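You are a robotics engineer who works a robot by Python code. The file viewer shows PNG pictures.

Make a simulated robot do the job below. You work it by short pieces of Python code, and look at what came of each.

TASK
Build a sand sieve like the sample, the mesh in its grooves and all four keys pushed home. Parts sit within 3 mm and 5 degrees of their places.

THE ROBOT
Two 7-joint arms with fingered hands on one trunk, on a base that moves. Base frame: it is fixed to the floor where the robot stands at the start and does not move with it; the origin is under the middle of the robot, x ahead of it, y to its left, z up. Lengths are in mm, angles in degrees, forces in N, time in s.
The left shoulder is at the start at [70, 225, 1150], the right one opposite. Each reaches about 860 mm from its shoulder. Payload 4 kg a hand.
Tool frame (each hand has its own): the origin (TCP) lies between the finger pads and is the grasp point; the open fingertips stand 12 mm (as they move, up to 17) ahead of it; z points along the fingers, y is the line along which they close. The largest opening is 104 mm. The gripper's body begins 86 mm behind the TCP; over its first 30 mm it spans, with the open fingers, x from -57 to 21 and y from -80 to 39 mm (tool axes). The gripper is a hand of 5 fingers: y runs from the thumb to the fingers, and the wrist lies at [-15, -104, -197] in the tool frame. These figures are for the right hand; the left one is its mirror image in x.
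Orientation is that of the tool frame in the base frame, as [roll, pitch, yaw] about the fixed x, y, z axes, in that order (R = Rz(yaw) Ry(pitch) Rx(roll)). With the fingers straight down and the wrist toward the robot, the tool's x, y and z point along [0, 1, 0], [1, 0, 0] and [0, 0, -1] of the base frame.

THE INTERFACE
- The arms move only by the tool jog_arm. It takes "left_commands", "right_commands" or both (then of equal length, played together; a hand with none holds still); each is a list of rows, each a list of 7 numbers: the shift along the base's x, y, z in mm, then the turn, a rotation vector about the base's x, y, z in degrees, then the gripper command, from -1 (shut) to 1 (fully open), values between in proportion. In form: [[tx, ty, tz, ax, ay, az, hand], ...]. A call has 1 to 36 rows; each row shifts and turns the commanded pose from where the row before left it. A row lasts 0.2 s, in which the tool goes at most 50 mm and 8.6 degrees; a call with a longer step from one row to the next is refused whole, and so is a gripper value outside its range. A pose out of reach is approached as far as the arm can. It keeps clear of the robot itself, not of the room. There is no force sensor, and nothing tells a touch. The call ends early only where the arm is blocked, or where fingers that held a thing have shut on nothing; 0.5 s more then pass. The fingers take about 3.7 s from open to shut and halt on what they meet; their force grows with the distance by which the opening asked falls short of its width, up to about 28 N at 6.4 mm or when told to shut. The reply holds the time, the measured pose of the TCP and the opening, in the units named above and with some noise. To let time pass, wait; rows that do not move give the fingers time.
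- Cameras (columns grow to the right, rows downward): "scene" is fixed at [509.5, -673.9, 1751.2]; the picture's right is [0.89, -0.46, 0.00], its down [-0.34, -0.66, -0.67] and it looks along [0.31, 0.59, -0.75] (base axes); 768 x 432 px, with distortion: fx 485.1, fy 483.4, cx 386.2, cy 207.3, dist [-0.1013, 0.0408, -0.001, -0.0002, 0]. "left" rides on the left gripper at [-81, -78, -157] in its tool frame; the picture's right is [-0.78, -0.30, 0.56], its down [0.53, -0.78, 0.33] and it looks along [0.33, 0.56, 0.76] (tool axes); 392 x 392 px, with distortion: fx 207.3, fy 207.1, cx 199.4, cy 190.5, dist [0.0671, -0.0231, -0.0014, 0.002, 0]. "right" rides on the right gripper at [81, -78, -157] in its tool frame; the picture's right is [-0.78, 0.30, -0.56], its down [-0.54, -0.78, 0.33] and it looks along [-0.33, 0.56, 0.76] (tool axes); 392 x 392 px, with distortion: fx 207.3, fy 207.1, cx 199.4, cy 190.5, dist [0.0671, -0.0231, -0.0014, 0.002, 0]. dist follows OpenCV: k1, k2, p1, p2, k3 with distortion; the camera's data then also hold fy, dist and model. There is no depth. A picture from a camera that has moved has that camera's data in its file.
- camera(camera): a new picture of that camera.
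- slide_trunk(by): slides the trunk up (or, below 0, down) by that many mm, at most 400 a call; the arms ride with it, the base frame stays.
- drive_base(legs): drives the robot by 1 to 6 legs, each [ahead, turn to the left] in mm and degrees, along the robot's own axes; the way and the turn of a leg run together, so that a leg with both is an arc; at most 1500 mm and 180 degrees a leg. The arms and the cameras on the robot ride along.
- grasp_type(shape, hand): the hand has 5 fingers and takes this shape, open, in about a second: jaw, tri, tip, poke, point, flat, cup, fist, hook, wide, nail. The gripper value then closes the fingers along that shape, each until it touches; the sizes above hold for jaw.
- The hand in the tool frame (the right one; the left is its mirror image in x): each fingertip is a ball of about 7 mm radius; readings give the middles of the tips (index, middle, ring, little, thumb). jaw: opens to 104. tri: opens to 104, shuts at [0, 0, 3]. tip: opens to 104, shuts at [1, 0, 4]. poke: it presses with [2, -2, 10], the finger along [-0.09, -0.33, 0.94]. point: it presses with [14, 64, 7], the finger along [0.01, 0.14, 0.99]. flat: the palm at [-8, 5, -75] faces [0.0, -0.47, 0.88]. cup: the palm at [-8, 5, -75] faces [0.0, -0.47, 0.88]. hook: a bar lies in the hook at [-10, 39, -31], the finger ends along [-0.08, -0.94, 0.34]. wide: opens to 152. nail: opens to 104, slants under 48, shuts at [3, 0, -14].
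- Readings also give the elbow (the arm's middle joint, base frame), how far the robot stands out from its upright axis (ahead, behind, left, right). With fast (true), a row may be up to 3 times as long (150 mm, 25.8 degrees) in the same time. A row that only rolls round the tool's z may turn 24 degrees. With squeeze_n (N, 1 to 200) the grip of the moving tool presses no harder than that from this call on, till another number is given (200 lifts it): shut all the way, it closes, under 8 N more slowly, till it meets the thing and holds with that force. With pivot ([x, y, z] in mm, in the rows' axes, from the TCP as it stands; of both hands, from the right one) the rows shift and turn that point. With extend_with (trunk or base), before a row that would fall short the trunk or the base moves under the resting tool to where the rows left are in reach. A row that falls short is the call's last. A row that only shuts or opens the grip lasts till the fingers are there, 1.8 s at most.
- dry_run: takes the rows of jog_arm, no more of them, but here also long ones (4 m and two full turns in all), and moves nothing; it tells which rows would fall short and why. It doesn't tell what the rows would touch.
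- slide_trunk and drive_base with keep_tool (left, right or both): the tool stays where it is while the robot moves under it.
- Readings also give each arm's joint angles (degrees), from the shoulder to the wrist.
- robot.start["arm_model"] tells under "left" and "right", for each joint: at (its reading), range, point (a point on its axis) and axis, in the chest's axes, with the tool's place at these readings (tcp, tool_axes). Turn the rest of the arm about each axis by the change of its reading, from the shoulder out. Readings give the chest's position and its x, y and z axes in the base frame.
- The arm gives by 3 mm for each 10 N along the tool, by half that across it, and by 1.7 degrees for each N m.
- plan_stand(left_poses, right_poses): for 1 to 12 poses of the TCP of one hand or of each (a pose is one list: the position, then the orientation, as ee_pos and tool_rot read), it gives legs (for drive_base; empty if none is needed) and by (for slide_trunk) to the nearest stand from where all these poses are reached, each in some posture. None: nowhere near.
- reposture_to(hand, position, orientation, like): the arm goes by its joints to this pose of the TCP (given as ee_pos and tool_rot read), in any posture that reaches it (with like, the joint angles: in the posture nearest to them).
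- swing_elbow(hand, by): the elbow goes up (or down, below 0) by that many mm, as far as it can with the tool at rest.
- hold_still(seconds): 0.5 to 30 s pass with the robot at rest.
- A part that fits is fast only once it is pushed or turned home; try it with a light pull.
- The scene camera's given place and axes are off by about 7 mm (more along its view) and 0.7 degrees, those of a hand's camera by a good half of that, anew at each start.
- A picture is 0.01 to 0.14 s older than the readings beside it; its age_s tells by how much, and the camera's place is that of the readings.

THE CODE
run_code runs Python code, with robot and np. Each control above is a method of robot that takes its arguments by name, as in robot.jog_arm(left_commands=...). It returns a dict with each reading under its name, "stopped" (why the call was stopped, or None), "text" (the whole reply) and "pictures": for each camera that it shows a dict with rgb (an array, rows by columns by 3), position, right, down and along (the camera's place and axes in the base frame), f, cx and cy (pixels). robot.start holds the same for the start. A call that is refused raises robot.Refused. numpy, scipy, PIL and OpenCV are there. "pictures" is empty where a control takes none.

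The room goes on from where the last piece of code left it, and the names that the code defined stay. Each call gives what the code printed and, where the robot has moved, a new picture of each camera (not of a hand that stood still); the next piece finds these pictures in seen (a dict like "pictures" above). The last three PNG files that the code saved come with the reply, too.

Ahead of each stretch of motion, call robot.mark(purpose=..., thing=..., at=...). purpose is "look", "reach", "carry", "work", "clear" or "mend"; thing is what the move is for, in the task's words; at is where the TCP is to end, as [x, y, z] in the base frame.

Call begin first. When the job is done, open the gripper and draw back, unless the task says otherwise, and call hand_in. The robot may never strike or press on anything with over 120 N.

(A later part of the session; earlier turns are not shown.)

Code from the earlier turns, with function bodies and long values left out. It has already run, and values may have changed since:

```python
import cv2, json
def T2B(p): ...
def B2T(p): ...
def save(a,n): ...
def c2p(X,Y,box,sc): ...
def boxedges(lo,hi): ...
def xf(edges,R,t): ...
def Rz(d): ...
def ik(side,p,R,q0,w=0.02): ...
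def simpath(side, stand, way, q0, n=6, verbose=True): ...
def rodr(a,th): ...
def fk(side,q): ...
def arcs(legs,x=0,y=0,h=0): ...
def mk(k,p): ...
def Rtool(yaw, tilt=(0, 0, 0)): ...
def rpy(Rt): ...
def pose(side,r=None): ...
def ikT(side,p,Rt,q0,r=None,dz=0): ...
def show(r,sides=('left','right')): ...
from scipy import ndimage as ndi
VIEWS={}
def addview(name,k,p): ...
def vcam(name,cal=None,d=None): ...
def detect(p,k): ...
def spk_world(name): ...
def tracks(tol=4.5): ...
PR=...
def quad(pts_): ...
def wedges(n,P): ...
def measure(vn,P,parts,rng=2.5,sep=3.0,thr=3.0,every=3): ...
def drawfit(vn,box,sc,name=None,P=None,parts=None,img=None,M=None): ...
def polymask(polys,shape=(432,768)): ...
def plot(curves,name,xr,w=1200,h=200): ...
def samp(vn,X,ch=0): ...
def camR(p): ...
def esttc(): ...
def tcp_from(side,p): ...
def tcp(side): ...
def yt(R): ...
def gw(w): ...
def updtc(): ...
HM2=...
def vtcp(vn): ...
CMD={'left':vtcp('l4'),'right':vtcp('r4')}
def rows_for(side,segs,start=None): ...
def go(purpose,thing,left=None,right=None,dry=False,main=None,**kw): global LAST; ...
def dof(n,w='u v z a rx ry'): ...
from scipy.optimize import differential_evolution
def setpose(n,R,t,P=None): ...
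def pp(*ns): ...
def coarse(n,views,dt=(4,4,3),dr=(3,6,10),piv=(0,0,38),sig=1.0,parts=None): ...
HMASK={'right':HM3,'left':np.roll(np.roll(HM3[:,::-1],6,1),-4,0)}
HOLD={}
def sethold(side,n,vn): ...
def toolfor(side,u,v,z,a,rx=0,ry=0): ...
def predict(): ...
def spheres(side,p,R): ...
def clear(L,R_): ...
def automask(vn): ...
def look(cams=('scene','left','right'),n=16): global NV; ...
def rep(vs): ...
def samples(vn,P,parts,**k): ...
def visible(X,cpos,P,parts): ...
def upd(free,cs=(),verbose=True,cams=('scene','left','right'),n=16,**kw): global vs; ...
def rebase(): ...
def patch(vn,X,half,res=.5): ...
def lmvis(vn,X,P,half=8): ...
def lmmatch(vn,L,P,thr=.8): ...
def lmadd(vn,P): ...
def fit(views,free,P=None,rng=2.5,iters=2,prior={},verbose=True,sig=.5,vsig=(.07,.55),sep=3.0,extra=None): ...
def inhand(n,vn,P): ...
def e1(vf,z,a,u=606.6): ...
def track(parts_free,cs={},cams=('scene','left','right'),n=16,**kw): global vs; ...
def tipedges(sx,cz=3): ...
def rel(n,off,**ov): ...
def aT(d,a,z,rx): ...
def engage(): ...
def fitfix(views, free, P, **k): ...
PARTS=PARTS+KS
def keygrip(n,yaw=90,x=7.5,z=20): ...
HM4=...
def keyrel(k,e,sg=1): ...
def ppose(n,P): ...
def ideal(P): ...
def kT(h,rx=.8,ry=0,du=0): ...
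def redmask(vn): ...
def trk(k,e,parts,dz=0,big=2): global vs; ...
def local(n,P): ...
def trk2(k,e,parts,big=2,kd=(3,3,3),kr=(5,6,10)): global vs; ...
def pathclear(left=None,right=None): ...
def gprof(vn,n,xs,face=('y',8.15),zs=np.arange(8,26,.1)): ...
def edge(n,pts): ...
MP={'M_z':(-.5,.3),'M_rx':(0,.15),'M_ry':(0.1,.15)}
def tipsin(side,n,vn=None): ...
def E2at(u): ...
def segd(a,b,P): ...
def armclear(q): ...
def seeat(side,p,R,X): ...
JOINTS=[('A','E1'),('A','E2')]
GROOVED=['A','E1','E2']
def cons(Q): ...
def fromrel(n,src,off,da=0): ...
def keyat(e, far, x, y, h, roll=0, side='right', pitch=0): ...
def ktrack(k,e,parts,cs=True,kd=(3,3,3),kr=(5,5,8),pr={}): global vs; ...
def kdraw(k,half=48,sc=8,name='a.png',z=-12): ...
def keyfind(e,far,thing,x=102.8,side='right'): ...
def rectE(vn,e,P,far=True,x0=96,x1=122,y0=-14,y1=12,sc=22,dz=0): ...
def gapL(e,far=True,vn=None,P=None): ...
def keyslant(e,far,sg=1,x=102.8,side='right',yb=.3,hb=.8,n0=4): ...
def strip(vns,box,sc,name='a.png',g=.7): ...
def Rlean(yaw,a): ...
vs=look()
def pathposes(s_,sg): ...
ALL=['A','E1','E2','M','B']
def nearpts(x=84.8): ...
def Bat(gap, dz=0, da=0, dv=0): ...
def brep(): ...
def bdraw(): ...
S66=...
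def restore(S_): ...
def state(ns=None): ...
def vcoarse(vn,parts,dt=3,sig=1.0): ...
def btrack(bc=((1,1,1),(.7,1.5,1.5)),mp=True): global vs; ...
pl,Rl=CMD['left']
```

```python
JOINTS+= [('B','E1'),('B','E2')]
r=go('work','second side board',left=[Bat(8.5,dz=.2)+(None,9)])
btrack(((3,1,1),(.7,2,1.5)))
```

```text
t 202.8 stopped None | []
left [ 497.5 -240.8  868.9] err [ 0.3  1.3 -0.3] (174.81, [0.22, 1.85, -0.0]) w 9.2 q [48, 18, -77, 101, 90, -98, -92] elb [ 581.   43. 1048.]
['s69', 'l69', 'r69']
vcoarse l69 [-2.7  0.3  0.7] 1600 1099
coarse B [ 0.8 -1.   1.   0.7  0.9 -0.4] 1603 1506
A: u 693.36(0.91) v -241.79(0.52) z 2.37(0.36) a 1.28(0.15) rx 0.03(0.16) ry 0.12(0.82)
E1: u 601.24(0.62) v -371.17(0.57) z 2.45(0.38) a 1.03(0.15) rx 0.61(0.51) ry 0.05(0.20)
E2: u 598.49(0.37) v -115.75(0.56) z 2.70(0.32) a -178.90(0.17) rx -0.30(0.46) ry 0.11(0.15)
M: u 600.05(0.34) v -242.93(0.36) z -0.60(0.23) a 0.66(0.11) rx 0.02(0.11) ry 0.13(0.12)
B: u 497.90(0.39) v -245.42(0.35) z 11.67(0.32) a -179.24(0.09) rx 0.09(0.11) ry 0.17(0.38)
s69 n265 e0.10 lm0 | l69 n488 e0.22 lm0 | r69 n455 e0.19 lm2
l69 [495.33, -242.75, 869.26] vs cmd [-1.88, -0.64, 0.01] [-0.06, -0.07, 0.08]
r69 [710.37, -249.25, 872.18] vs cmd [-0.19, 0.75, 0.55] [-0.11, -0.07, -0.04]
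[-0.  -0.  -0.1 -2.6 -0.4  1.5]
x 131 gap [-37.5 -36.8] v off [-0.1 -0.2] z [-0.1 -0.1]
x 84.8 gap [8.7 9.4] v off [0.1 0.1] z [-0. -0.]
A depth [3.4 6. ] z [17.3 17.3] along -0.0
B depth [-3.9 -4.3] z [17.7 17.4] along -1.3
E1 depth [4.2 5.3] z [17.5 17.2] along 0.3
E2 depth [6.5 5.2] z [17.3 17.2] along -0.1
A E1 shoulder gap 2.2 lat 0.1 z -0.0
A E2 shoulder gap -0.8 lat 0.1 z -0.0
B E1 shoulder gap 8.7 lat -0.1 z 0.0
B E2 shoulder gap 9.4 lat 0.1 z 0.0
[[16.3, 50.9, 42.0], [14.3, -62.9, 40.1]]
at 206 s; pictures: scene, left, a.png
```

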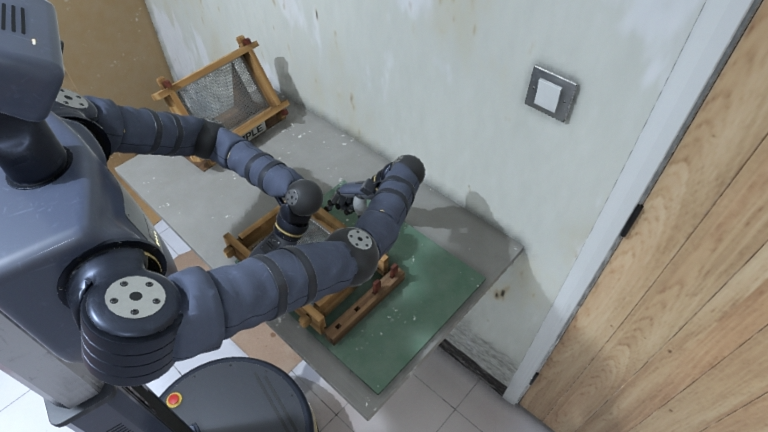

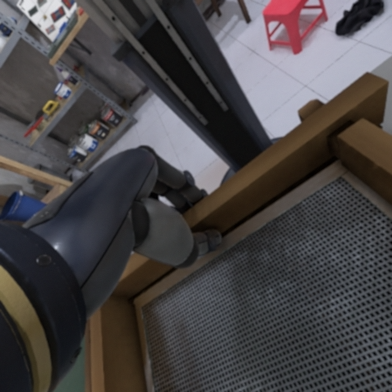

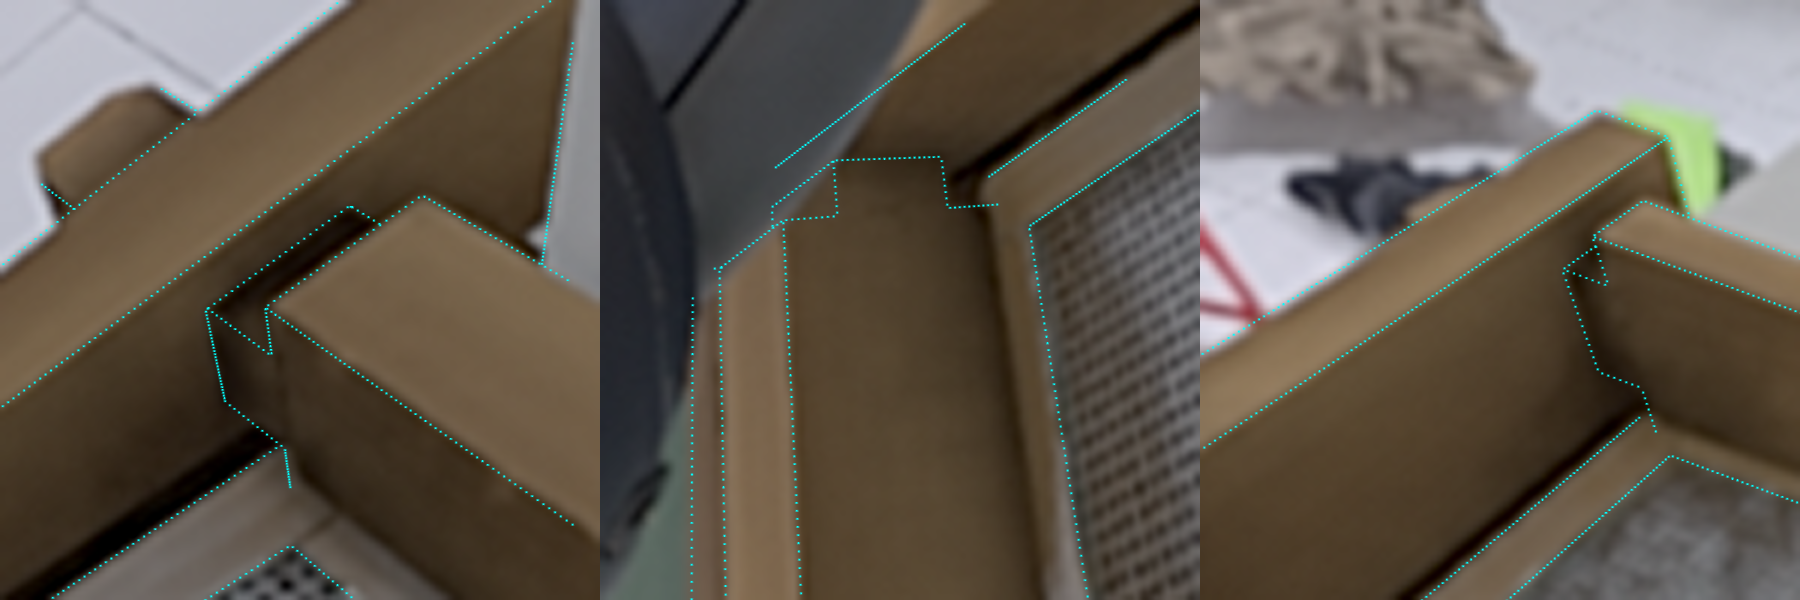

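```python
r=go('work','second side board',left=[Bat(5.6,dz=.9)+(None,2),Bat(1.5,dz=0)+(None,5,'lin')])
btrack(((3,1,1),(.7,3,1.5)))
```

```text
t 207.8 stopped None | []
left [ 504.9 -240.2  869.3] err [2.1 2.4 0.1] (174.43, [0.23, 1.89, -0.0]) w 9.4 q [48, 18, -77, 100, 90, -98, -93] elb [ 586.   40. 1050.]
['s70', 'l70', 'r70']
vcoarse l70 [-2.8 -0.7  3.5] 1059 715
coarse B [ 0.2 -1.   1.  -0.   0.6  0.4] 1463 1264
A: u 692.63(0.44) v -242.06(0.54) z 2.54(0.37) a 0.72(0.15) rx 0.01(0.16) ry 0.22(0.29)
E1: u 601.25(5.00) v -371.52(0.57) z 2.64(0.39) a 1.08(0.16) rx 0.57(0.52) ry 0.04(0.20)
E2: u 598.72(0.47) v -116.15(0.59) z 2.75(0.33) a -178.89(0.17) rx -0.48(0.48) ry 0.07(0.16)
M: u 600.47(0.47) v -243.15(0.38) z -0.52(0.24) a 0.73(0.18) rx 0.00(0.11) ry 0.10(0.13)
B: u 505.01(0.41) v -245.64(0.36) z 11.78(0.34) a -179.25(0.10) rx 0.07(0.12) ry 0.27(0.41)
s70 n264 e0.10 lm0 | l70 n383 e0.22 lm0 | r70 n505 e0.11 lm2
l70 [502.65, -242.23, 869.18] vs cmd [-0.24, 0.42, -0.01] [0.01, 0.2, -0.26]
r70 [710.44, -249.11, 872.31] vs cmd [0.07, 0.15, 0.14] [-0.03, 0.01, -0.01]
[ 0.  -0.  -0.  -2.5  0.2  2.9]
x 131 gap [-44.6 -43.8] v off [-0.2 -0.2] z [-0.2 -0.3]
x 84.8 gap [1.6 2.4] v off [0.  0.1] z [ 0.  -0.1]
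A depth [5.9 5.8] z [17.3 17.2] along 0.1
B depth [2.7 2.6] z [17.6 17.3] along -1.3
E1 depth [4.1 5.1] z [17.4 17.2] along 0.9
E2 depth [6.6 5.4] z [17.2 17.2] along -0.1
A E1 shoulder gap 0.3 lat 0.1 z -0.0
A E2 shoulder gap -0.4 lat -0.0 z -0.1
B E1 shoulder gap 1.6 lat -0.0 z 0.1
B E2 shoulder gap 2.4 lat 0.1 z -0.1
[[16.5, 51.4, 42.0], [16.7, -62.0, 41.7]]
at 208 s; pictures: scene, right, left, a.png
```

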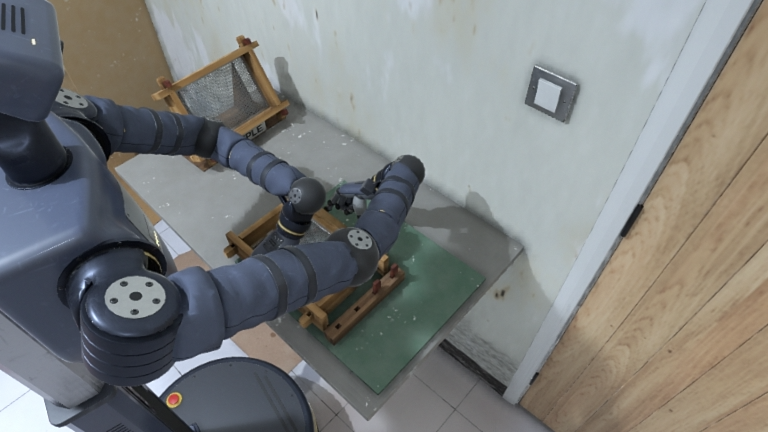

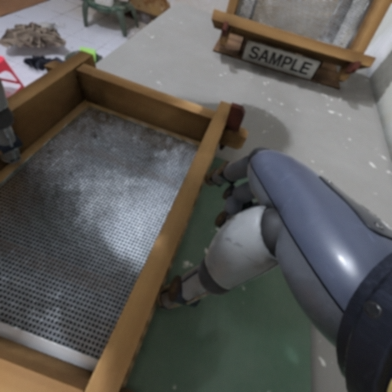

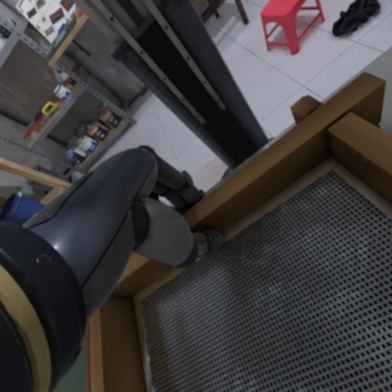

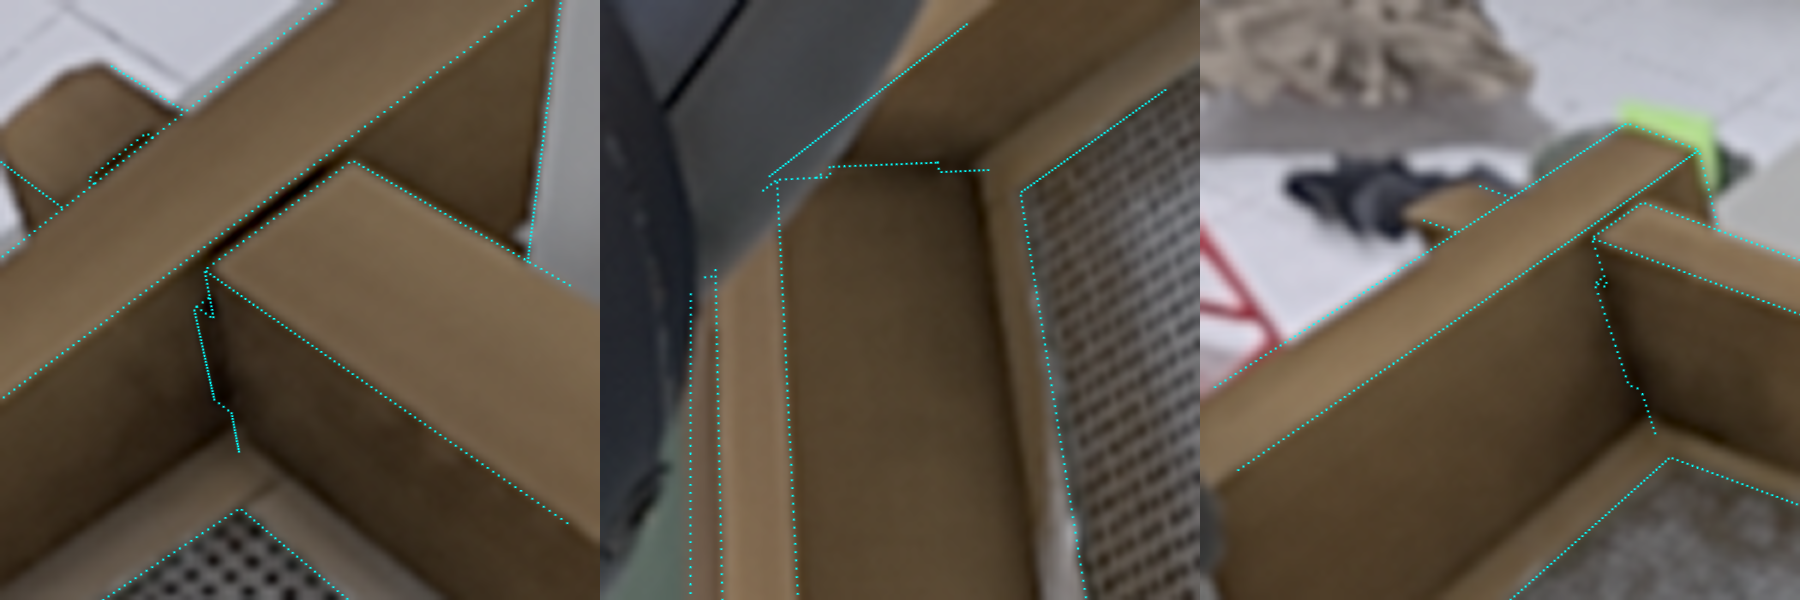

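```python
GROOVED.append('B')
r=go('work','second side board',left=[Bat(-2.5,dz=.2)+(None,3,'lin')])
PR['B_u']+=0
btrack(((3,1,1),(.7,3,1.5)))
pl,Rl=CMD['left']; pr,Rr=CMD['right']
go('x','x',left=[(pl+[18,0,0],None,None,5)],right=[(pr+[19,0,0],None,None,5)],dry=True)
```

```text
t 209.3 stopped None | []
left [ 508.3 -239.9  868.7] err [ 1.2  2.3 -0.6] (174.35, [0.22, 1.84, -0.0]) w 9.8 q [49, 18, -77, 99, 90, -99, -94] elb [ 588.   43. 1051.]
['s71', 'l71', 'r71']
vcoarse l71 [-0.4  3.5 -1.9] 892 619
coarse B [-2.2 -0.1 -1.   0.6  2.3 -0.3] 1361 1223
A: u 694.53(0.90) v -242.02(0.52) z 2.49(0.38) a 0.89(0.17) rx 0.02(0.15) ry 0.21(0.80)
E1: u 601.28(5.00) v -371.66(0.55) z 2.65(0.38) a 1.14(0.16) rx 0.47(0.52) ry 0.08(0.20)
E2: u 600.03(0.65) v -116.21(0.56) z 2.78(0.32) a -178.85(0.16) rx -0.49(0.47) ry 0.12(0.15)
M: u 593.75(0.48) v -243.56(0.35) z -0.53(0.24) a 1.03(0.20) rx 0.02(0.11) ry 0.10(0.12)
B: u 508.72(0.41) v -245.74(0.34) z 11.90(0.31) a -179.07(0.10) rx 0.06(0.11) ry 0.24(0.40)
s71 n275 e0.10 lm0 | l71 n340 e0.25 lm0 | r71 n480 e0.25 lm2
l71 [506.64, -242.22, 869.21] vs cmd [-0.5, -0.06, -0.07] [0.02, 0.24, 0.08]
r71 [710.3, -249.21, 872.44] vs cmd [-0.14, -0.11, 0.13] [0.0, -0.08, -0.09]
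[ 0.  -0.  -0.  -2.5 -0.   1.5]
x 131 gap [-48.7 -45.7] v off [-0.2 -0.1] z [-0.2 -0.2]
x 84.8 gap [-2.5  0.5] v off [0.  0.1] z [-0.1 -0.1]
A depth [-2.5 -3.1] z [17.3 17.3] along 0.2
B depth [12.8 13.2] z [17.4 17.2] along -0.7
E1 depth [4.6 4.9] z [17.3 17.2] along -5.2
E2 depth [6.  5.6] z [17.1 17.2] along 8.6
A E1 shoulder gap 2.5 lat 0.1 z -0.0
A E2 shoulder gap -0.3 lat -0.0 z -0.1
B E1 shoulder gap -2.5 lat -0.0 z -0.0
B E2 shoulder gap 0.5 lat 0.1 z -0.1
[[14.7, 51.3, 42.1], [16.1, -66.3, 39.3]]
every row is in reach
left fingertips at the last pose, as now bent (base frame): [[565.0, -41.0, 865.0], [570.0, -56.0, 865.0], [575.0, -71.0, 869.0], [581.0, -85.0, 881.0], [593.0, -39.0, 865.0]]
right fingertips at the last pose, as now bent (base frame): [[748.0, 74.0, 870.0], [799.0, 27.0, 910.0], [816.0, 31.0, 910.0], [829.0, 33.0, 910.0], [792.0, -35.0, 868.0]]
at 209 s; pictures: scene, right, left, a.png
```

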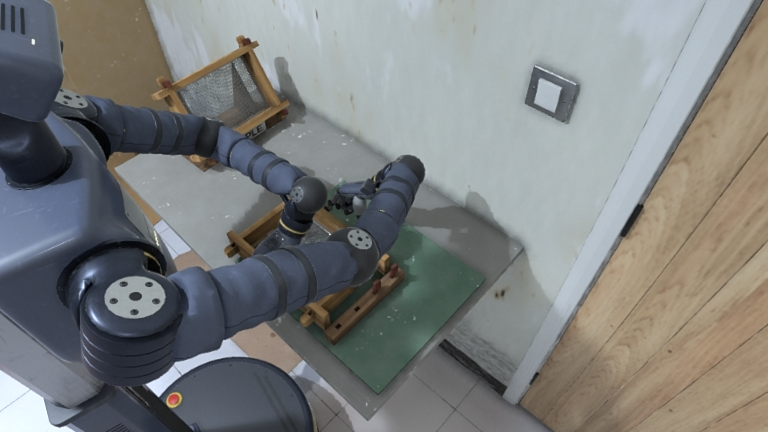

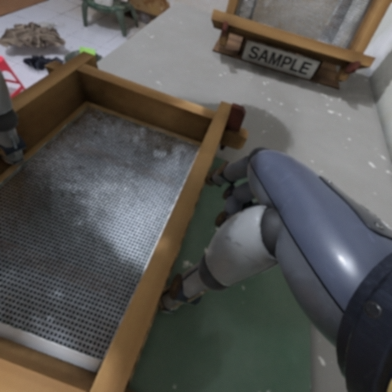

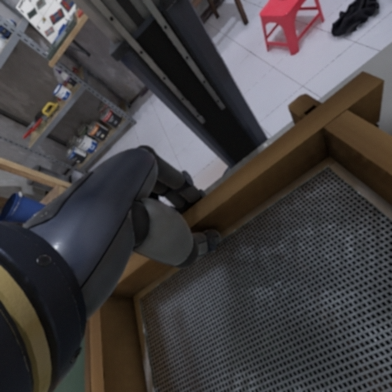

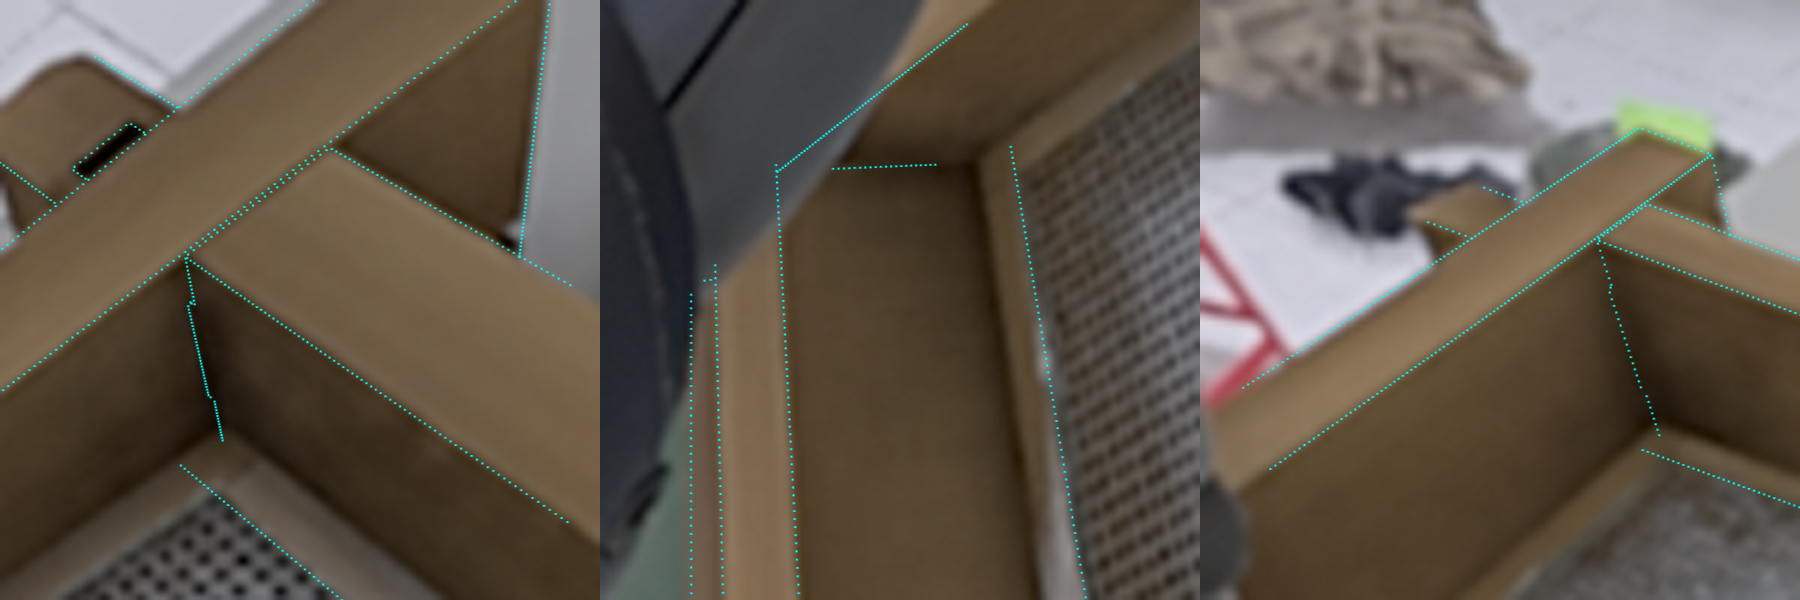

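```python
def cons2(Q):
    r=cons(Q); P_={n:ppose(n,Q) for n in ALL}
    for s_,e in JOINTS:
        Rn,tn=P_[s_]; Re,te=P_[e]; l=(np.array([[84.8,0,39.1],[-84.8,0,39.1]])@Re.T+te-tn)@Rn; g=-l[np.argmin(np.abs(l[:,0])),0]-8.05; r.append(g/(.3 if g<0 else 2))
    R,t=P_['M']; c=np.mean([P_[n][1] for n in('A','B','E1','E2')],0); r+=list((t-c)[:2]/1.2)
    return r
def setframe(u,v,a,z=2.6):
    R=Rz(a); c=np.array([u,v,PR['ZM']+z])
    for n,off,da in(('A',(92.9,0,0),0),('B',(-92.9,0,0),180),('E1',(0,-128,0),0),('E2',(0,128,0),180),('M',(0,0,-3.15),0),('K1',(101.5,-128,49.85),0),('K2',(101.5,128,49.85),0)): setpose(n,R@Rz(da),c+R@off)
r=go('carry','sieve frame',left=[(pl+[16,.3,0],None,None,5)],right=[(pr+[16.5,.3,0],None,None,5)],main='left')
setframe(617.6,-243.6,1.0)
vs=look(); vcoarse(vs[1],['E1','E2','M','B'],dt=4.5); vcoarse(vs[2],['mat','E2','A','M'],dt=3)
fit({v:PARTS for v in vs},sum([dof(n) for n in ALL],[]),iters=4,extra=cons2,prior=MP,vsig=(.1,1.5)); rep(vs); rebase(); engage(); bdraw()
```

```text
t 210.7 stopped None | []
left [ 524.9 -240.3  869.7] err [2.3 1.6 0.5] (174.29, [0.27, 1.93, -0.0]) w 9.8 q [50, 18, -76, 96, 91, -100, -96] elb [ 591.   41. 1057.]
right [ 726.1 -249.   871.6] err [-0.7 -0.1 -0.9] (91.09, [0.18, 26.31, 0.16]) w 104.1 q [67, -8, -81, 21, 114, -87, -73] elb [ 541. -425. 1136.]
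['s72', 'l72', 'r72']
vcoarse l72 [-2.6 -0.4  2.3] 1781 1027
vcoarse r72 [ 1.2 -1.1  0.1] 2573 2372
A: u 710.36(0.33) v -243.24(0.33) z 2.67(0.31) a 0.63(0.09) rx -0.03(0.11) ry 0.12(0.30)
E1: u 619.01(0.31) v -371.85(0.43) z 2.97(0.31) a 0.70(0.11) rx 0.81(0.43) ry 0.11(0.17)
E2: u 616.15(0.36) v -116.67(0.47) z 2.88(0.30) a -179.32(0.14) rx -0.48(0.45) ry 0.16(0.14)
M: u 616.77(0.40) v -244.15(0.21) z -0.37(0.23) a 0.57(0.16) rx -0.02(0.10) ry 0.13(0.12)
B: u 524.57(0.36) v -245.42(0.30) z 12.17(0.31) a -179.28(0.09) rx 0.02(0.10) ry 0.24(0.38)
s72 n373 e0.10 lm0 | l72 n391 e0.20 lm0 | r72 n395 e0.20 lm9
l72 [522.82, -242.23, 869.84] vs cmd [0.18, -0.31, 0.64] [0.06, 0.08, -0.01]
r72 [726.86, -249.4, 872.87] vs cmd [0.06, -0.49, 0.43] [-0.01, 0.01, -0.07]
A depth [4.3 4.6] z [17.2 17.3] along 0.0
B depth [6.2 5.5] z [17.3 17.1] along -0.4
E1 depth [5.  5.4] z [17.2 17.1] along -1.0
E2 depth [5.7 5.4] z [17.1 17.2] along 0.7
A E1 shoulder gap -0.1 lat 0.1 z -0.0
A E2 shoulder gap -0.1 lat -0.0 z -0.1
B E1 shoulder gap -0.1 lat 0.1 z -0.0
B E2 shoulder gap 0.3 lat -0.0 z -0.1
at 211 s; pictures: scene, right, left, a.png
```

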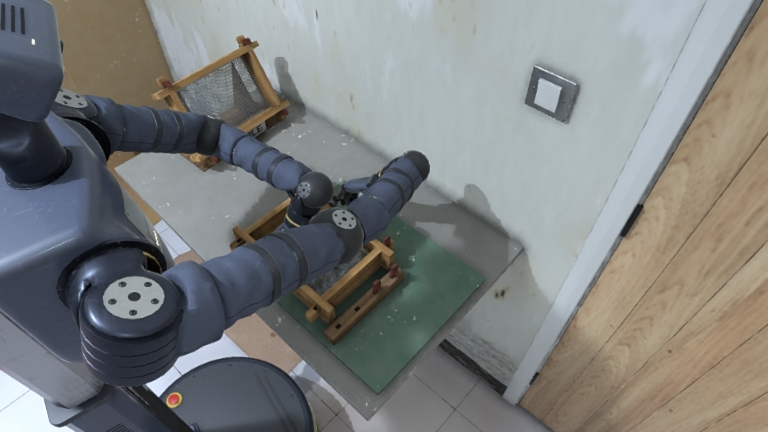

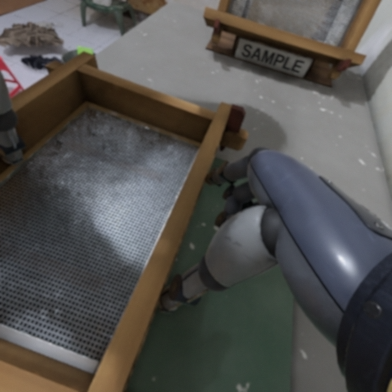

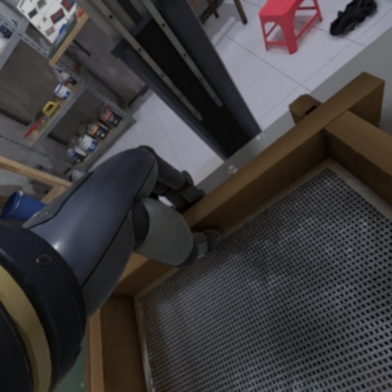

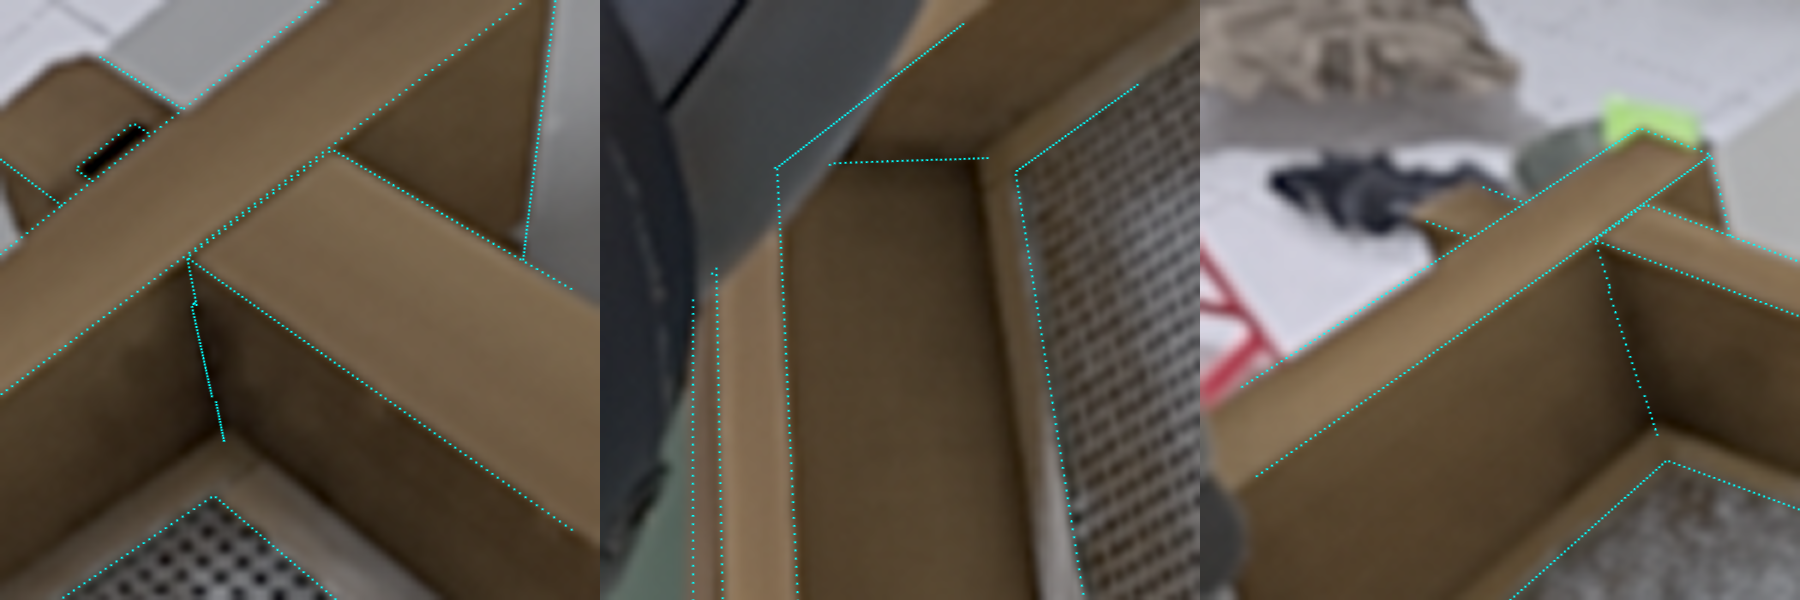

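```python
fromrel('K1','E1',(101.5,0,PR['tz1']),0); fromrel('K2','E2',(-101.4,0,PR['tz1']),180)
S3=np.array([510,-118,881.]); S4=np.array([513,-373,881.])
Rposes=[(np.array([507,-118,z]),Rtool(90)) for z in(903,965)]+[(np.array([507,-100,935.]),Rtool(90,(-15,0,0)))]
def occl(cam,X,Rp):
    sp_=spheres('right',*Rp)[[0,1,2,3,4,5,6,7,11,12,13,14,15,16,17,18,19,20]]; d=X-cam; t=np.clip((sp_[:,:3]-cam)@d/(d@d),0,1); return (np.linalg.norm(sp_[:,:3]-cam-t[:,None]*d,axis=1)-sp_[:,3]).min()
rng=np.random.default_rng(0); C=[]; hm=ndi.binary_dilation(HM2[:,::-1],iterations=8)
for i in range(30000):
    p=np.array([rng.uniform(380,580),rng.uniform(-90,70),rng.uniform(850,930)]); yl=rng.uniform(-150,-30); ti=(rng.uniform(-35,10),rng.uniform(-20,20),0); R=Rtool(yl,ti); cam=R@[-81,-78,-157]+p
    ok=True
    for X in(S3,S3+[0,0,45],S4,S4+[0,0,45]):
        q_,_=seeat('left',p,R,X)
        if not(20<q_[0]<372 and 20<q_[1]<372) or hm[int(q_[1]),int(q_[0])]: ok=False;break
    if not ok: continue
    cl=min(clear((p,R),x)[0] for x in Rposes)
    if cl<30: continue
    oc=min(occl(cam,S3+[0,0,15],(np.array([507,-118,950.]),Rtool(90))),occl(cam,S4+[0,0,15],(np.array([510,-373,950.]),Rtool(90))))
    if oc<5: continue
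    C.append((np.linalg.norm(cam-S3)+.8*cam[0],p,yl,ti,cam,cl))
C.sort(key=lambda c:c[0]); n=0
for c in C:
    q,e=ikT('left',c[1],Rtool(c[2],c[3]),[20,50,-40,125,70,-55,-40])
    if e<.5 and q[3]<136:
        print(c[1].round(),round(c[2]),np.round(c[3]),'cam',c[4].round(),c[5],q.round(),armclear(q),seeat('left',c[1],Rtool(c[2],c[3]),S3),seeat('left',c[1],Rtool(c[2],c[3]),S4)); n+=1
        if n>7: break
print(len(C))
```

```text
[417. -50. 866.] -35 [-26. -13.   0.] cam [273.  -7. 987.] 48.8 [-19.  78. -80. 134.  88.  53. -52.] (195, array([ 376.,  331., 1179.])) (array([191., 162.]), 282) (array([291.,  77.]), 450)
[427. -43. 882.] -33 [-32. -20.   0.] cam [270.   7. 984.] 46.6 [-19.  79. -81. 131.  77.  61. -40.] (197, array([ 375.,  332., 1180.])) (array([213., 179.]), 289) (array([315., 108.]), 462)
[409. -26. 855.] -41 [-25. -17.   0.] cam [257.  23. 963.] 73.7 [-19.  80. -82. 129.  78.  56. -48.] (197, array([ 377.,  333., 1186.])) (array([192., 153.]), 302) (array([278.,  73.]), 479)
[463. -39. 861.] -37 [-34. -16.   0.] cam [313.  23. 966.] 31.0 [-16.  80. -75. 127.  76.  51. -31.] (176, array([ 384.,  332., 1186.])) (array([220., 166.]), 257) (array([318.,  95.]), 452)
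[402. -45. 887.] -31 [-35. -19.   0.] cam [248.   7. 990.] 64.3 [-21.  77. -84. 130.  73.  64. -38.] (204, array([ 368.,  331., 1173.])) (array([205., 180.]), 310) (array([308., 119.]), 476)
[436. -23. 876.] -30 [-23. -16.   0.] cam [288.   4. 997.] 46.3 [-18.  83. -81. 136.  90.  59. -49.] (196, array([ 385.,  335., 1201.])) (array([223., 155.]), 279) (array([331.,  64.]), 454)
[434. -36. 859.] -38 [-31. -13.   0.] cam [291.  23. 973.] 48.6 [-17.  81. -78. 129.  78.  51. -36.] (185, array([ 384.,  333., 1191.])) (array([203., 159.]), 277) (array([297.,  86.]), 463)
[426. -31. 883.] -31 [-28. -18.   0.] cam [275.   8. 996.] 49.8 [-19.  81. -82. 134.  82.  60. -44.] (198, array([ 380.,  334., 1194.])) (array([218., 168.]), 291) (array([322.,  90.]), 464)
2922
at 211 s; pictures: none, as the robot has not moved
```

```python
C.sort(key=lambda c:np.linalg.norm(c[4]-S3)+.15*c[4][0]+1.0*np.linalg.norm(c[3])+.5*(c[2]+186)); n=0
for c in C:
    q,e=ikT('left',c[1],Rtool(c[2],c[3]),[20,50,-40,120,80,-65,-50])
    if e<.5 and q[3]<133 and armclear(q)[0]>60:
        print(c[1].round(),round(c[2]),np.round(c[3]),'cam',c[4].round(),c[5],q.round(),armclear(q),seeat('left',c[1],Rtool(c[2],c[3]),S3),seeat('left',c[1],Rtool(c[2],c[3]),S4)); n+=1
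        if n>7: break
```

```text
[574. -57. 852.] -41 [-31.  13.   0.] cam [ 501.   22. 1012.] 36.7 [-19.  72. -28. 119. 113. -14. -34.] (80, array([ 380.,  323., 1152.])) (array([303., 190.]), 192) (array([353.,  82.]), 417)
[578. -50. 856.] -48 [-26.  15.   0.] cam [ 508.   27. 1018.] 35.9 [-14.  74. -30. 118. 108. -20. -32.] (78, array([ 391.,  323., 1158.])) (array([302., 176.]), 200) (array([333.,  64.]), 423)
[544.  17. 853.] -92 [-5. -2.  0.] cam [ 461.  112. 1000.] 32.4 [  0.  88. -48. 124. 112. -26. -80.] (78, array([ 415.,  333., 1236.])) (array([176., 112.]), 263) (array([149.,  50.]), 502)
[534. -12. 858.] -52 [-28. -18.   0.] cam [383.  64. 951.] 32.7 [ -9.  86. -67. 122.  69.  38. -25.] (127, array([ 403.,  334., 1219.])) (array([256., 137.]), 233) (array([313.,  57.]), 461)
[544.  -2. 857.] -64 [-23.  -6.   0.] cam [422.  88. 976.] 33.7 [ -2.  90. -63. 122.  44.  20.   3.] (89, array([ 410.,  335., 1243.])) (array([244., 124.]), 244) (array([266.,  51.]), 480)
[539. -29. 852.] -40 [-35.   5.   0.] cam [440.  53. 996.] 32.2 [ -2.  85. -65. 121.  59.  21.  17.] (96, array([ 408.,  332., 1214.])) (array([276., 161.]), 218) (array([342.,  85.]), 448)
[523. -22. 857.] -40 [-33. -20.   0.] cam [366.  42. 950.] 34.1 [-13.  81. -68. 122.  73.  48. -23.] (148, array([ 392.,  332., 1192.])) (array([264., 154.]), 226) (array([357.,  76.]), 445)
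[568. -14. 861.] -44 [-34.  -5.   0.] cam [442.  68. 982.] 43.4 [ -8.  86. -58. 118.  58.  28.   8.] (85, array([ 406.,  333., 1217.])) (array([307., 155.]), 223) (array([360.,  79.]), 458)
at 211 s; pictures: none, as the robot has not moved
```

```python
pl,Rl=CMD['left']; pr,Rr=CMD['right']
pk,Rk_=keygrip('K4',-90,8,19.5); print(pk)
L=[(None,None,28,1),(pl+[-1,0,48],None,None,4),((525,-90,925),Rtool(-135),None,7,'lin'),((532,0,900),Rtool(-100),None,5,'lin'),((533,20,870),Rtool(-95),None,4)]
R_=[(None,None,None,1),(pr+[14,-8,55],Rtool(88,(0,18,0)),18,4),((735,-340,948),Rtool(50),None,6,'lin'),(pk+[0,0,52],Rk_,None,18,'lin')]
print(pathclear(L,R_)); go('x','x',left=L,right=R_+[(pk,None,None,2),(pk+[0,0,78],None,None,2)],dry=True)
```

```text
[ 691.  -427.9  887.2]
[38, 38, 36, 32, 29, 27, 48, 78, 113, 147, 178, 192, 197, 203, 212, 222, 234, 249, 251, 260, 272, 280, 285, 293, 302, 307, 305, 306, 308, 312]
every row is in reach
left fingertips at the last pose, as now bent (base frame): [[492.0, 194.0, 865.0], [508.0, 199.0, 865.0], [525.0, 205.0, 868.0], [539.0, 210.0, 881.0], [491.0, 221.0, 866.0]]
right fingertips at the last pose, as now bent (base frame): [[817.0, -215.0, 962.0], [787.0, -159.0, 1012.0], [771.0, -162.0, 1019.0], [760.0, -164.0, 1025.0], [775.0, -103.0, 962.0]]
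at 211 s; pictures: scene
```

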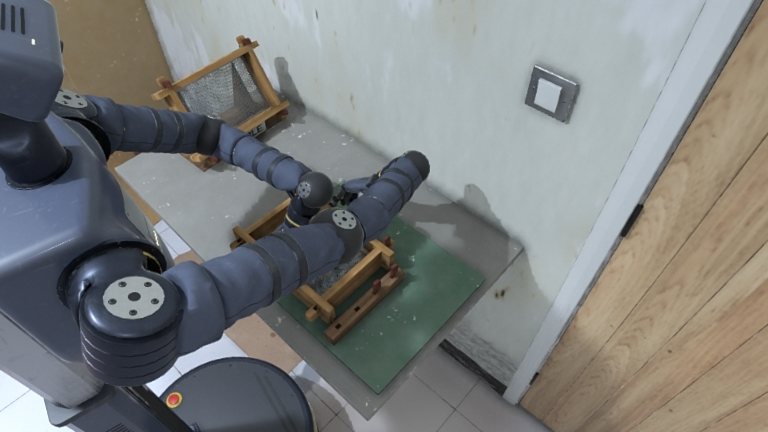

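```python
r=go('reach','third key',left=L,right=R_); del HOLD['left']
HMASK['left']=HM2[:,::-1].copy(); HMASK['right']=(HM4|HM2).astype(np.uint8)
vs=look()
for v in vs[1:]: redmask(v)
vcoarse(vs[1],['E1','E2','M','B','A','mat'],dt=4.5); vcoarse(vs[2],['mat','R','K3','K4'],dt=4)
fit({v:PARTS for v in vs},sum([dof(n) for n in ALL],[])+dof('K4')+dof('K3'),iters=3,extra=cons2,prior={**MP,'K4_z':(36.5,.5),'K3_z':(36.5,.5),'K4_rx':(0,1),'K3_rx':(-.5,1)},vsig=(.1,1.2)); rep(vs); rebase(); engage(); print([VIEWS[v]['d'] for v in vs])
save(np.hstack([drawfit(v,(0,0,392,392),2) for v in vs[1:]]),'a.png'); drawfit(vs[2],(110,210,230,330),7,'b.png');
```

```text
t 217.9 stopped None | []
left [535.7  22.6 869. ] err [ 2.7  2.6 -1. ] (-95.06, [0.16, -0.01, -0.0]) w 26.2 q [20, 90, -64, 128, 100, -32, -66] elb [ 416.  337. 1244.]
right [ 690.8 -426.2  937.8] err [-0.2  1.7 -1.4] (-90.13, [-0.02, -0.32, 0.0]) w 18.4 q [76, 20, -93, 94, 58, -115, 150] elb [ 514. -584. 1183.]
['s73', 'l73', 'r73']
vcoarse l73 [-2.2 -2.8  3.3] 2609 2468
vcoarse r73 [-2.3  1.9  4. ] 1065 945
A: u 710.76(0.31) v -243.01(0.34) z 2.63(0.30) a 0.72(0.13) rx -0.01(0.14) ry -0.10(0.28)
E1: u 619.40(0.46) v -371.96(0.47) z 2.64(0.33) a 0.81(0.10) rx 0.49(0.48) ry -0.05(0.15)
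E2: u 616.13(0.35) v -116.25(0.50) z 2.67(0.26) a -179.30(0.15) rx -0.07(0.52) ry -0.02(0.15)
M: u 616.85(0.50) v -244.01(0.27) z -0.61(0.21) a 0.76(0.25) rx -0.01(0.10) ry 0.03(0.12)
B: u 524.75(0.37) v -245.50(0.28) z 11.59(0.23) a -179.28(0.09) rx 0.02(0.09) ry 0.27(0.38)
K4: u 683.52(0.98) v -427.52(0.65) z 36.44(0.50) a 2.04(2.25) rx -0.23(0.83) ry 2.56(1.79)
K3: u 627.46(2.40) v -428.05(4.74) z 36.50(0.50) a 2.03(5.00) rx -0.50(1.00) ry 3.64(4.80)
s73 n228 e0.10 lm0 | l73 n346 e0.10 lm7 | r73 n509 e0.19 lm1
l73 [536.01, 19.3, 869.31] vs cmd [3.01, -0.7, -0.69] [0.26, -0.02, 0.05]
r73 [691.26, -426.65, 938.55] vs cmd [0.25, 1.25, -0.63] [-0.01, -0.29, -0.17]
A depth [4.3 4.1] z [17.2 17.2] along 0.2
B depth [5.9 6.1] z [17.5 17.3] along -0.3
E1 depth [5.  5.1] z [17.4 17.1] along -0.8
E2 depth [5.3 5.5] z [17.3 17.1] along 1.0
A E1 shoulder gap 0.1 lat -0.0 z -0.0
A E2 shoulder gap 0.1 lat -0.1 z 0.0
B E1 shoulder gap -0.0 lat 0.1 z 0.0
B E2 shoulder gap -0.0 lat 0.2 z -0.0
[array([0., 0., 0., 0., 0., 0.]), array([-0.1,  0. , -0. , -1.3, -2.6,  1.1]), array([-0. ,  0. ,  0. , -0.7, -0.1, -1.2])]
at 218 s; pictures: scene, right, left, a.png, b.png
```

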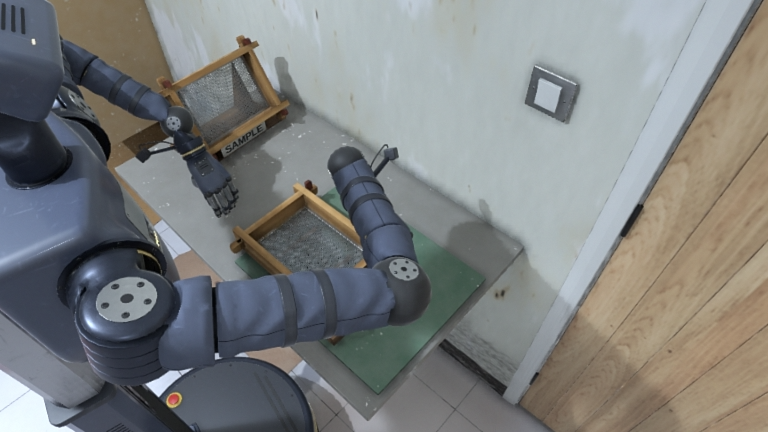

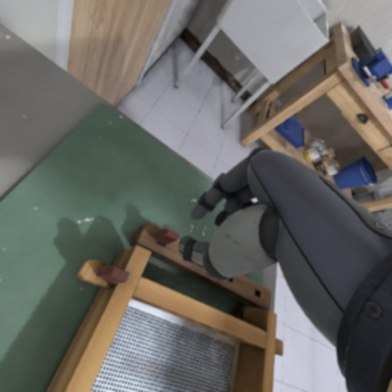

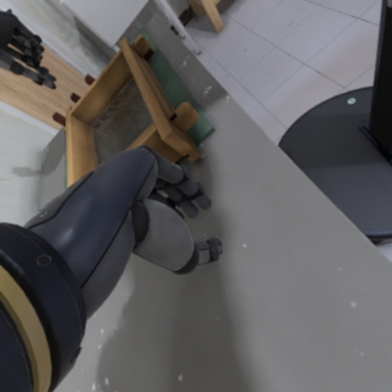

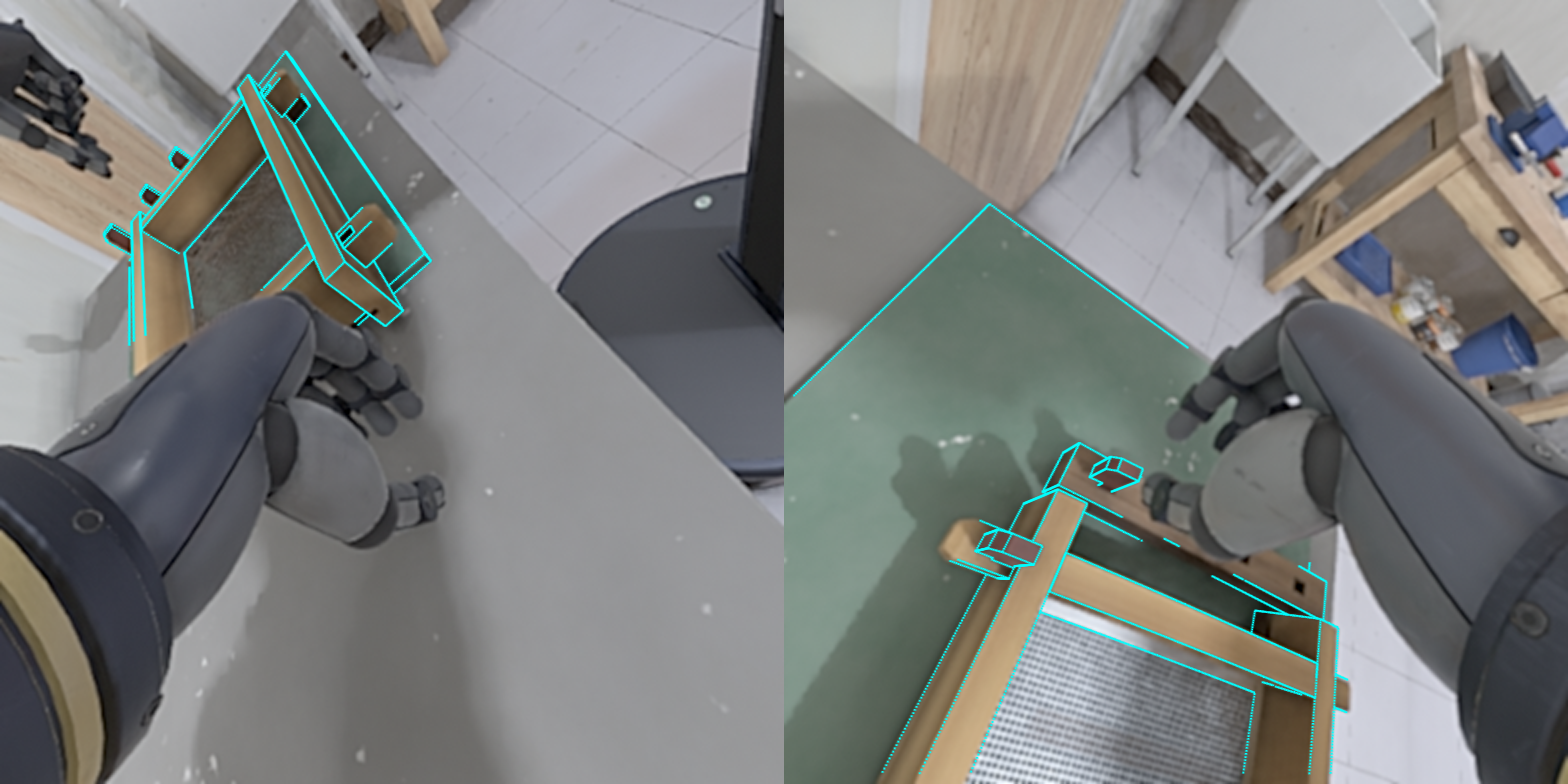

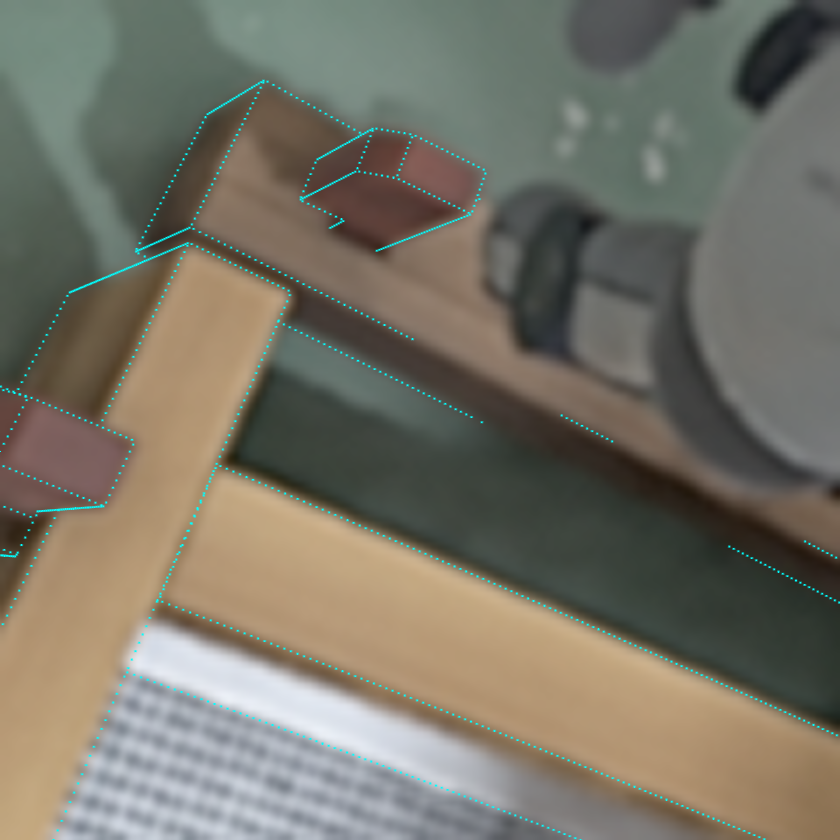

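```python
pk,Rk_=keygrip('K4',-89,7.8,19.5)
r=go('reach','third key',right=[(pk,Rk_,18,7)],squeeze_n=10)
HMASK['right']=HM4.copy()
vs=look(('right',)); redmask(vs[0]); vcoarse(vs[0],['A','E1','R','K4','K1','M'],dt=3); fit({v:PARTS for v in vs},dof('K1','u v'),iters=2,vsig=(.1,1.2)); rep(vs); print(tipsin('right','K4',vs[0]))
drawfit(vs[0],(120,170,250,300),6,'a.png');
```

```text
t 219.6 stopped None | []
right [ 691.7 -426.4  885.7] err [-0.   1.2 -1.2] (-88.61, [0.38, 0.29, 0.0]) w 18.4 q [76, 18, -103, 89, 59, -105, 151] elb [ 520. -574. 1180.]
['r74']
vcoarse r74 [-0.6 -1.6 -0.1] 2811 2293
K1: u 719.82(0.20) v -371.48(0.17)
r74 n582 e0.19 lm3
r74 [692.58, -426.89, 886.28] vs cmd [0.89, 0.69, -0.62] [0.33, 0.23, 0.38]
[[  8.8 -13.9  18.1]
 [ -2.6   4.8  69. ]
 [-18.7   6.6  76. ]
 [-31.1   9.5  82.3]
 [  8.6  16.8  19.4]]
at 220 s; pictures: scene, right, a.png
```

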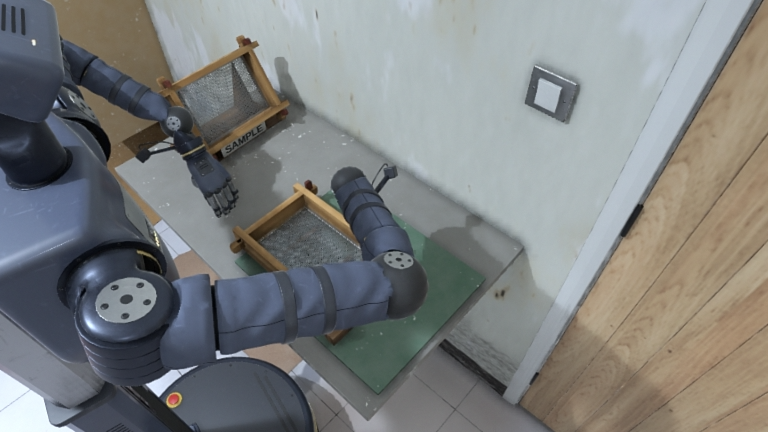

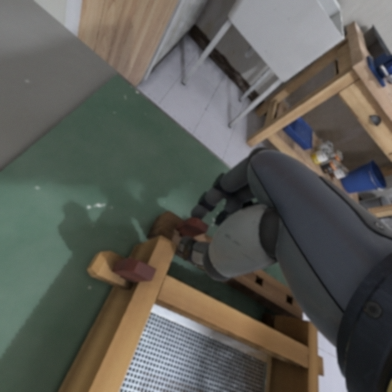

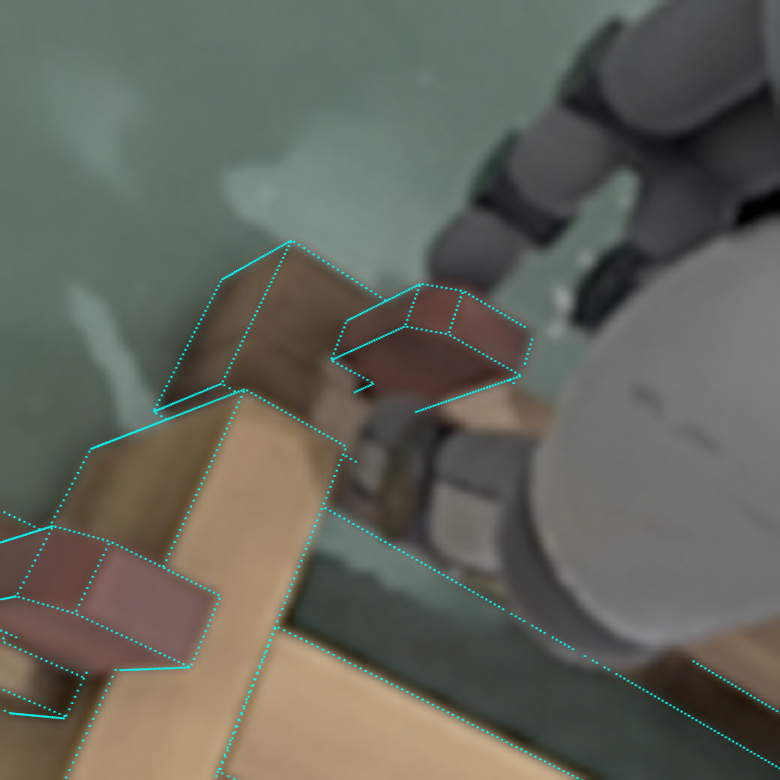

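```python
CMD['right']=vtcp(vs[0]); sethold('right','K4',vs[0]); pr,Rr=CMD['right']
n,Rh,th=HOLD['right']; HOLD['right']=(n,Rh,th+[0,-1.2,0])
p1,R1=keyat('E2',False,103.5,6,16,16); print(p1,yt(R1))
R_=[(None,None,0,1),(pr+[1,0,40],None,None,5,'lin'),(pr+[0,2,78],Rtool(-80),None,2,'lin'),((600,-300,968),Rtool(5,(5,0,0)),None,11,'lin'),(p1+[2,-6,14],R1,None,12,'lin'),(p1,R1,None,2)]
print(pathclear(None,R_)); go('x','x',right=R_,dry=True)
```

```text
[ 504.6 -126.3  951.4] (90.04, [15.42, 2.49, 0.34])
[288, 288, 291, 294, 298, 302, 306, 313, 322, 314, 309, 299, 283, 270, 260, 254, 251, 252, 253, 255, 239, 222, 205, 189, 173, 159, 145, 133, 121, 110, 98, 82, 77, 71]
every row is in reach
right fingertips at the last pose, as now bent (base frame): [[511.0, 71.0, 951.0], [533.0, 45.0, 995.0], [550.0, 46.0, 1001.0], [563.0, 47.0, 1007.0], [523.0, 42.0, 943.0]]
at 220 s; pictures: scene
```

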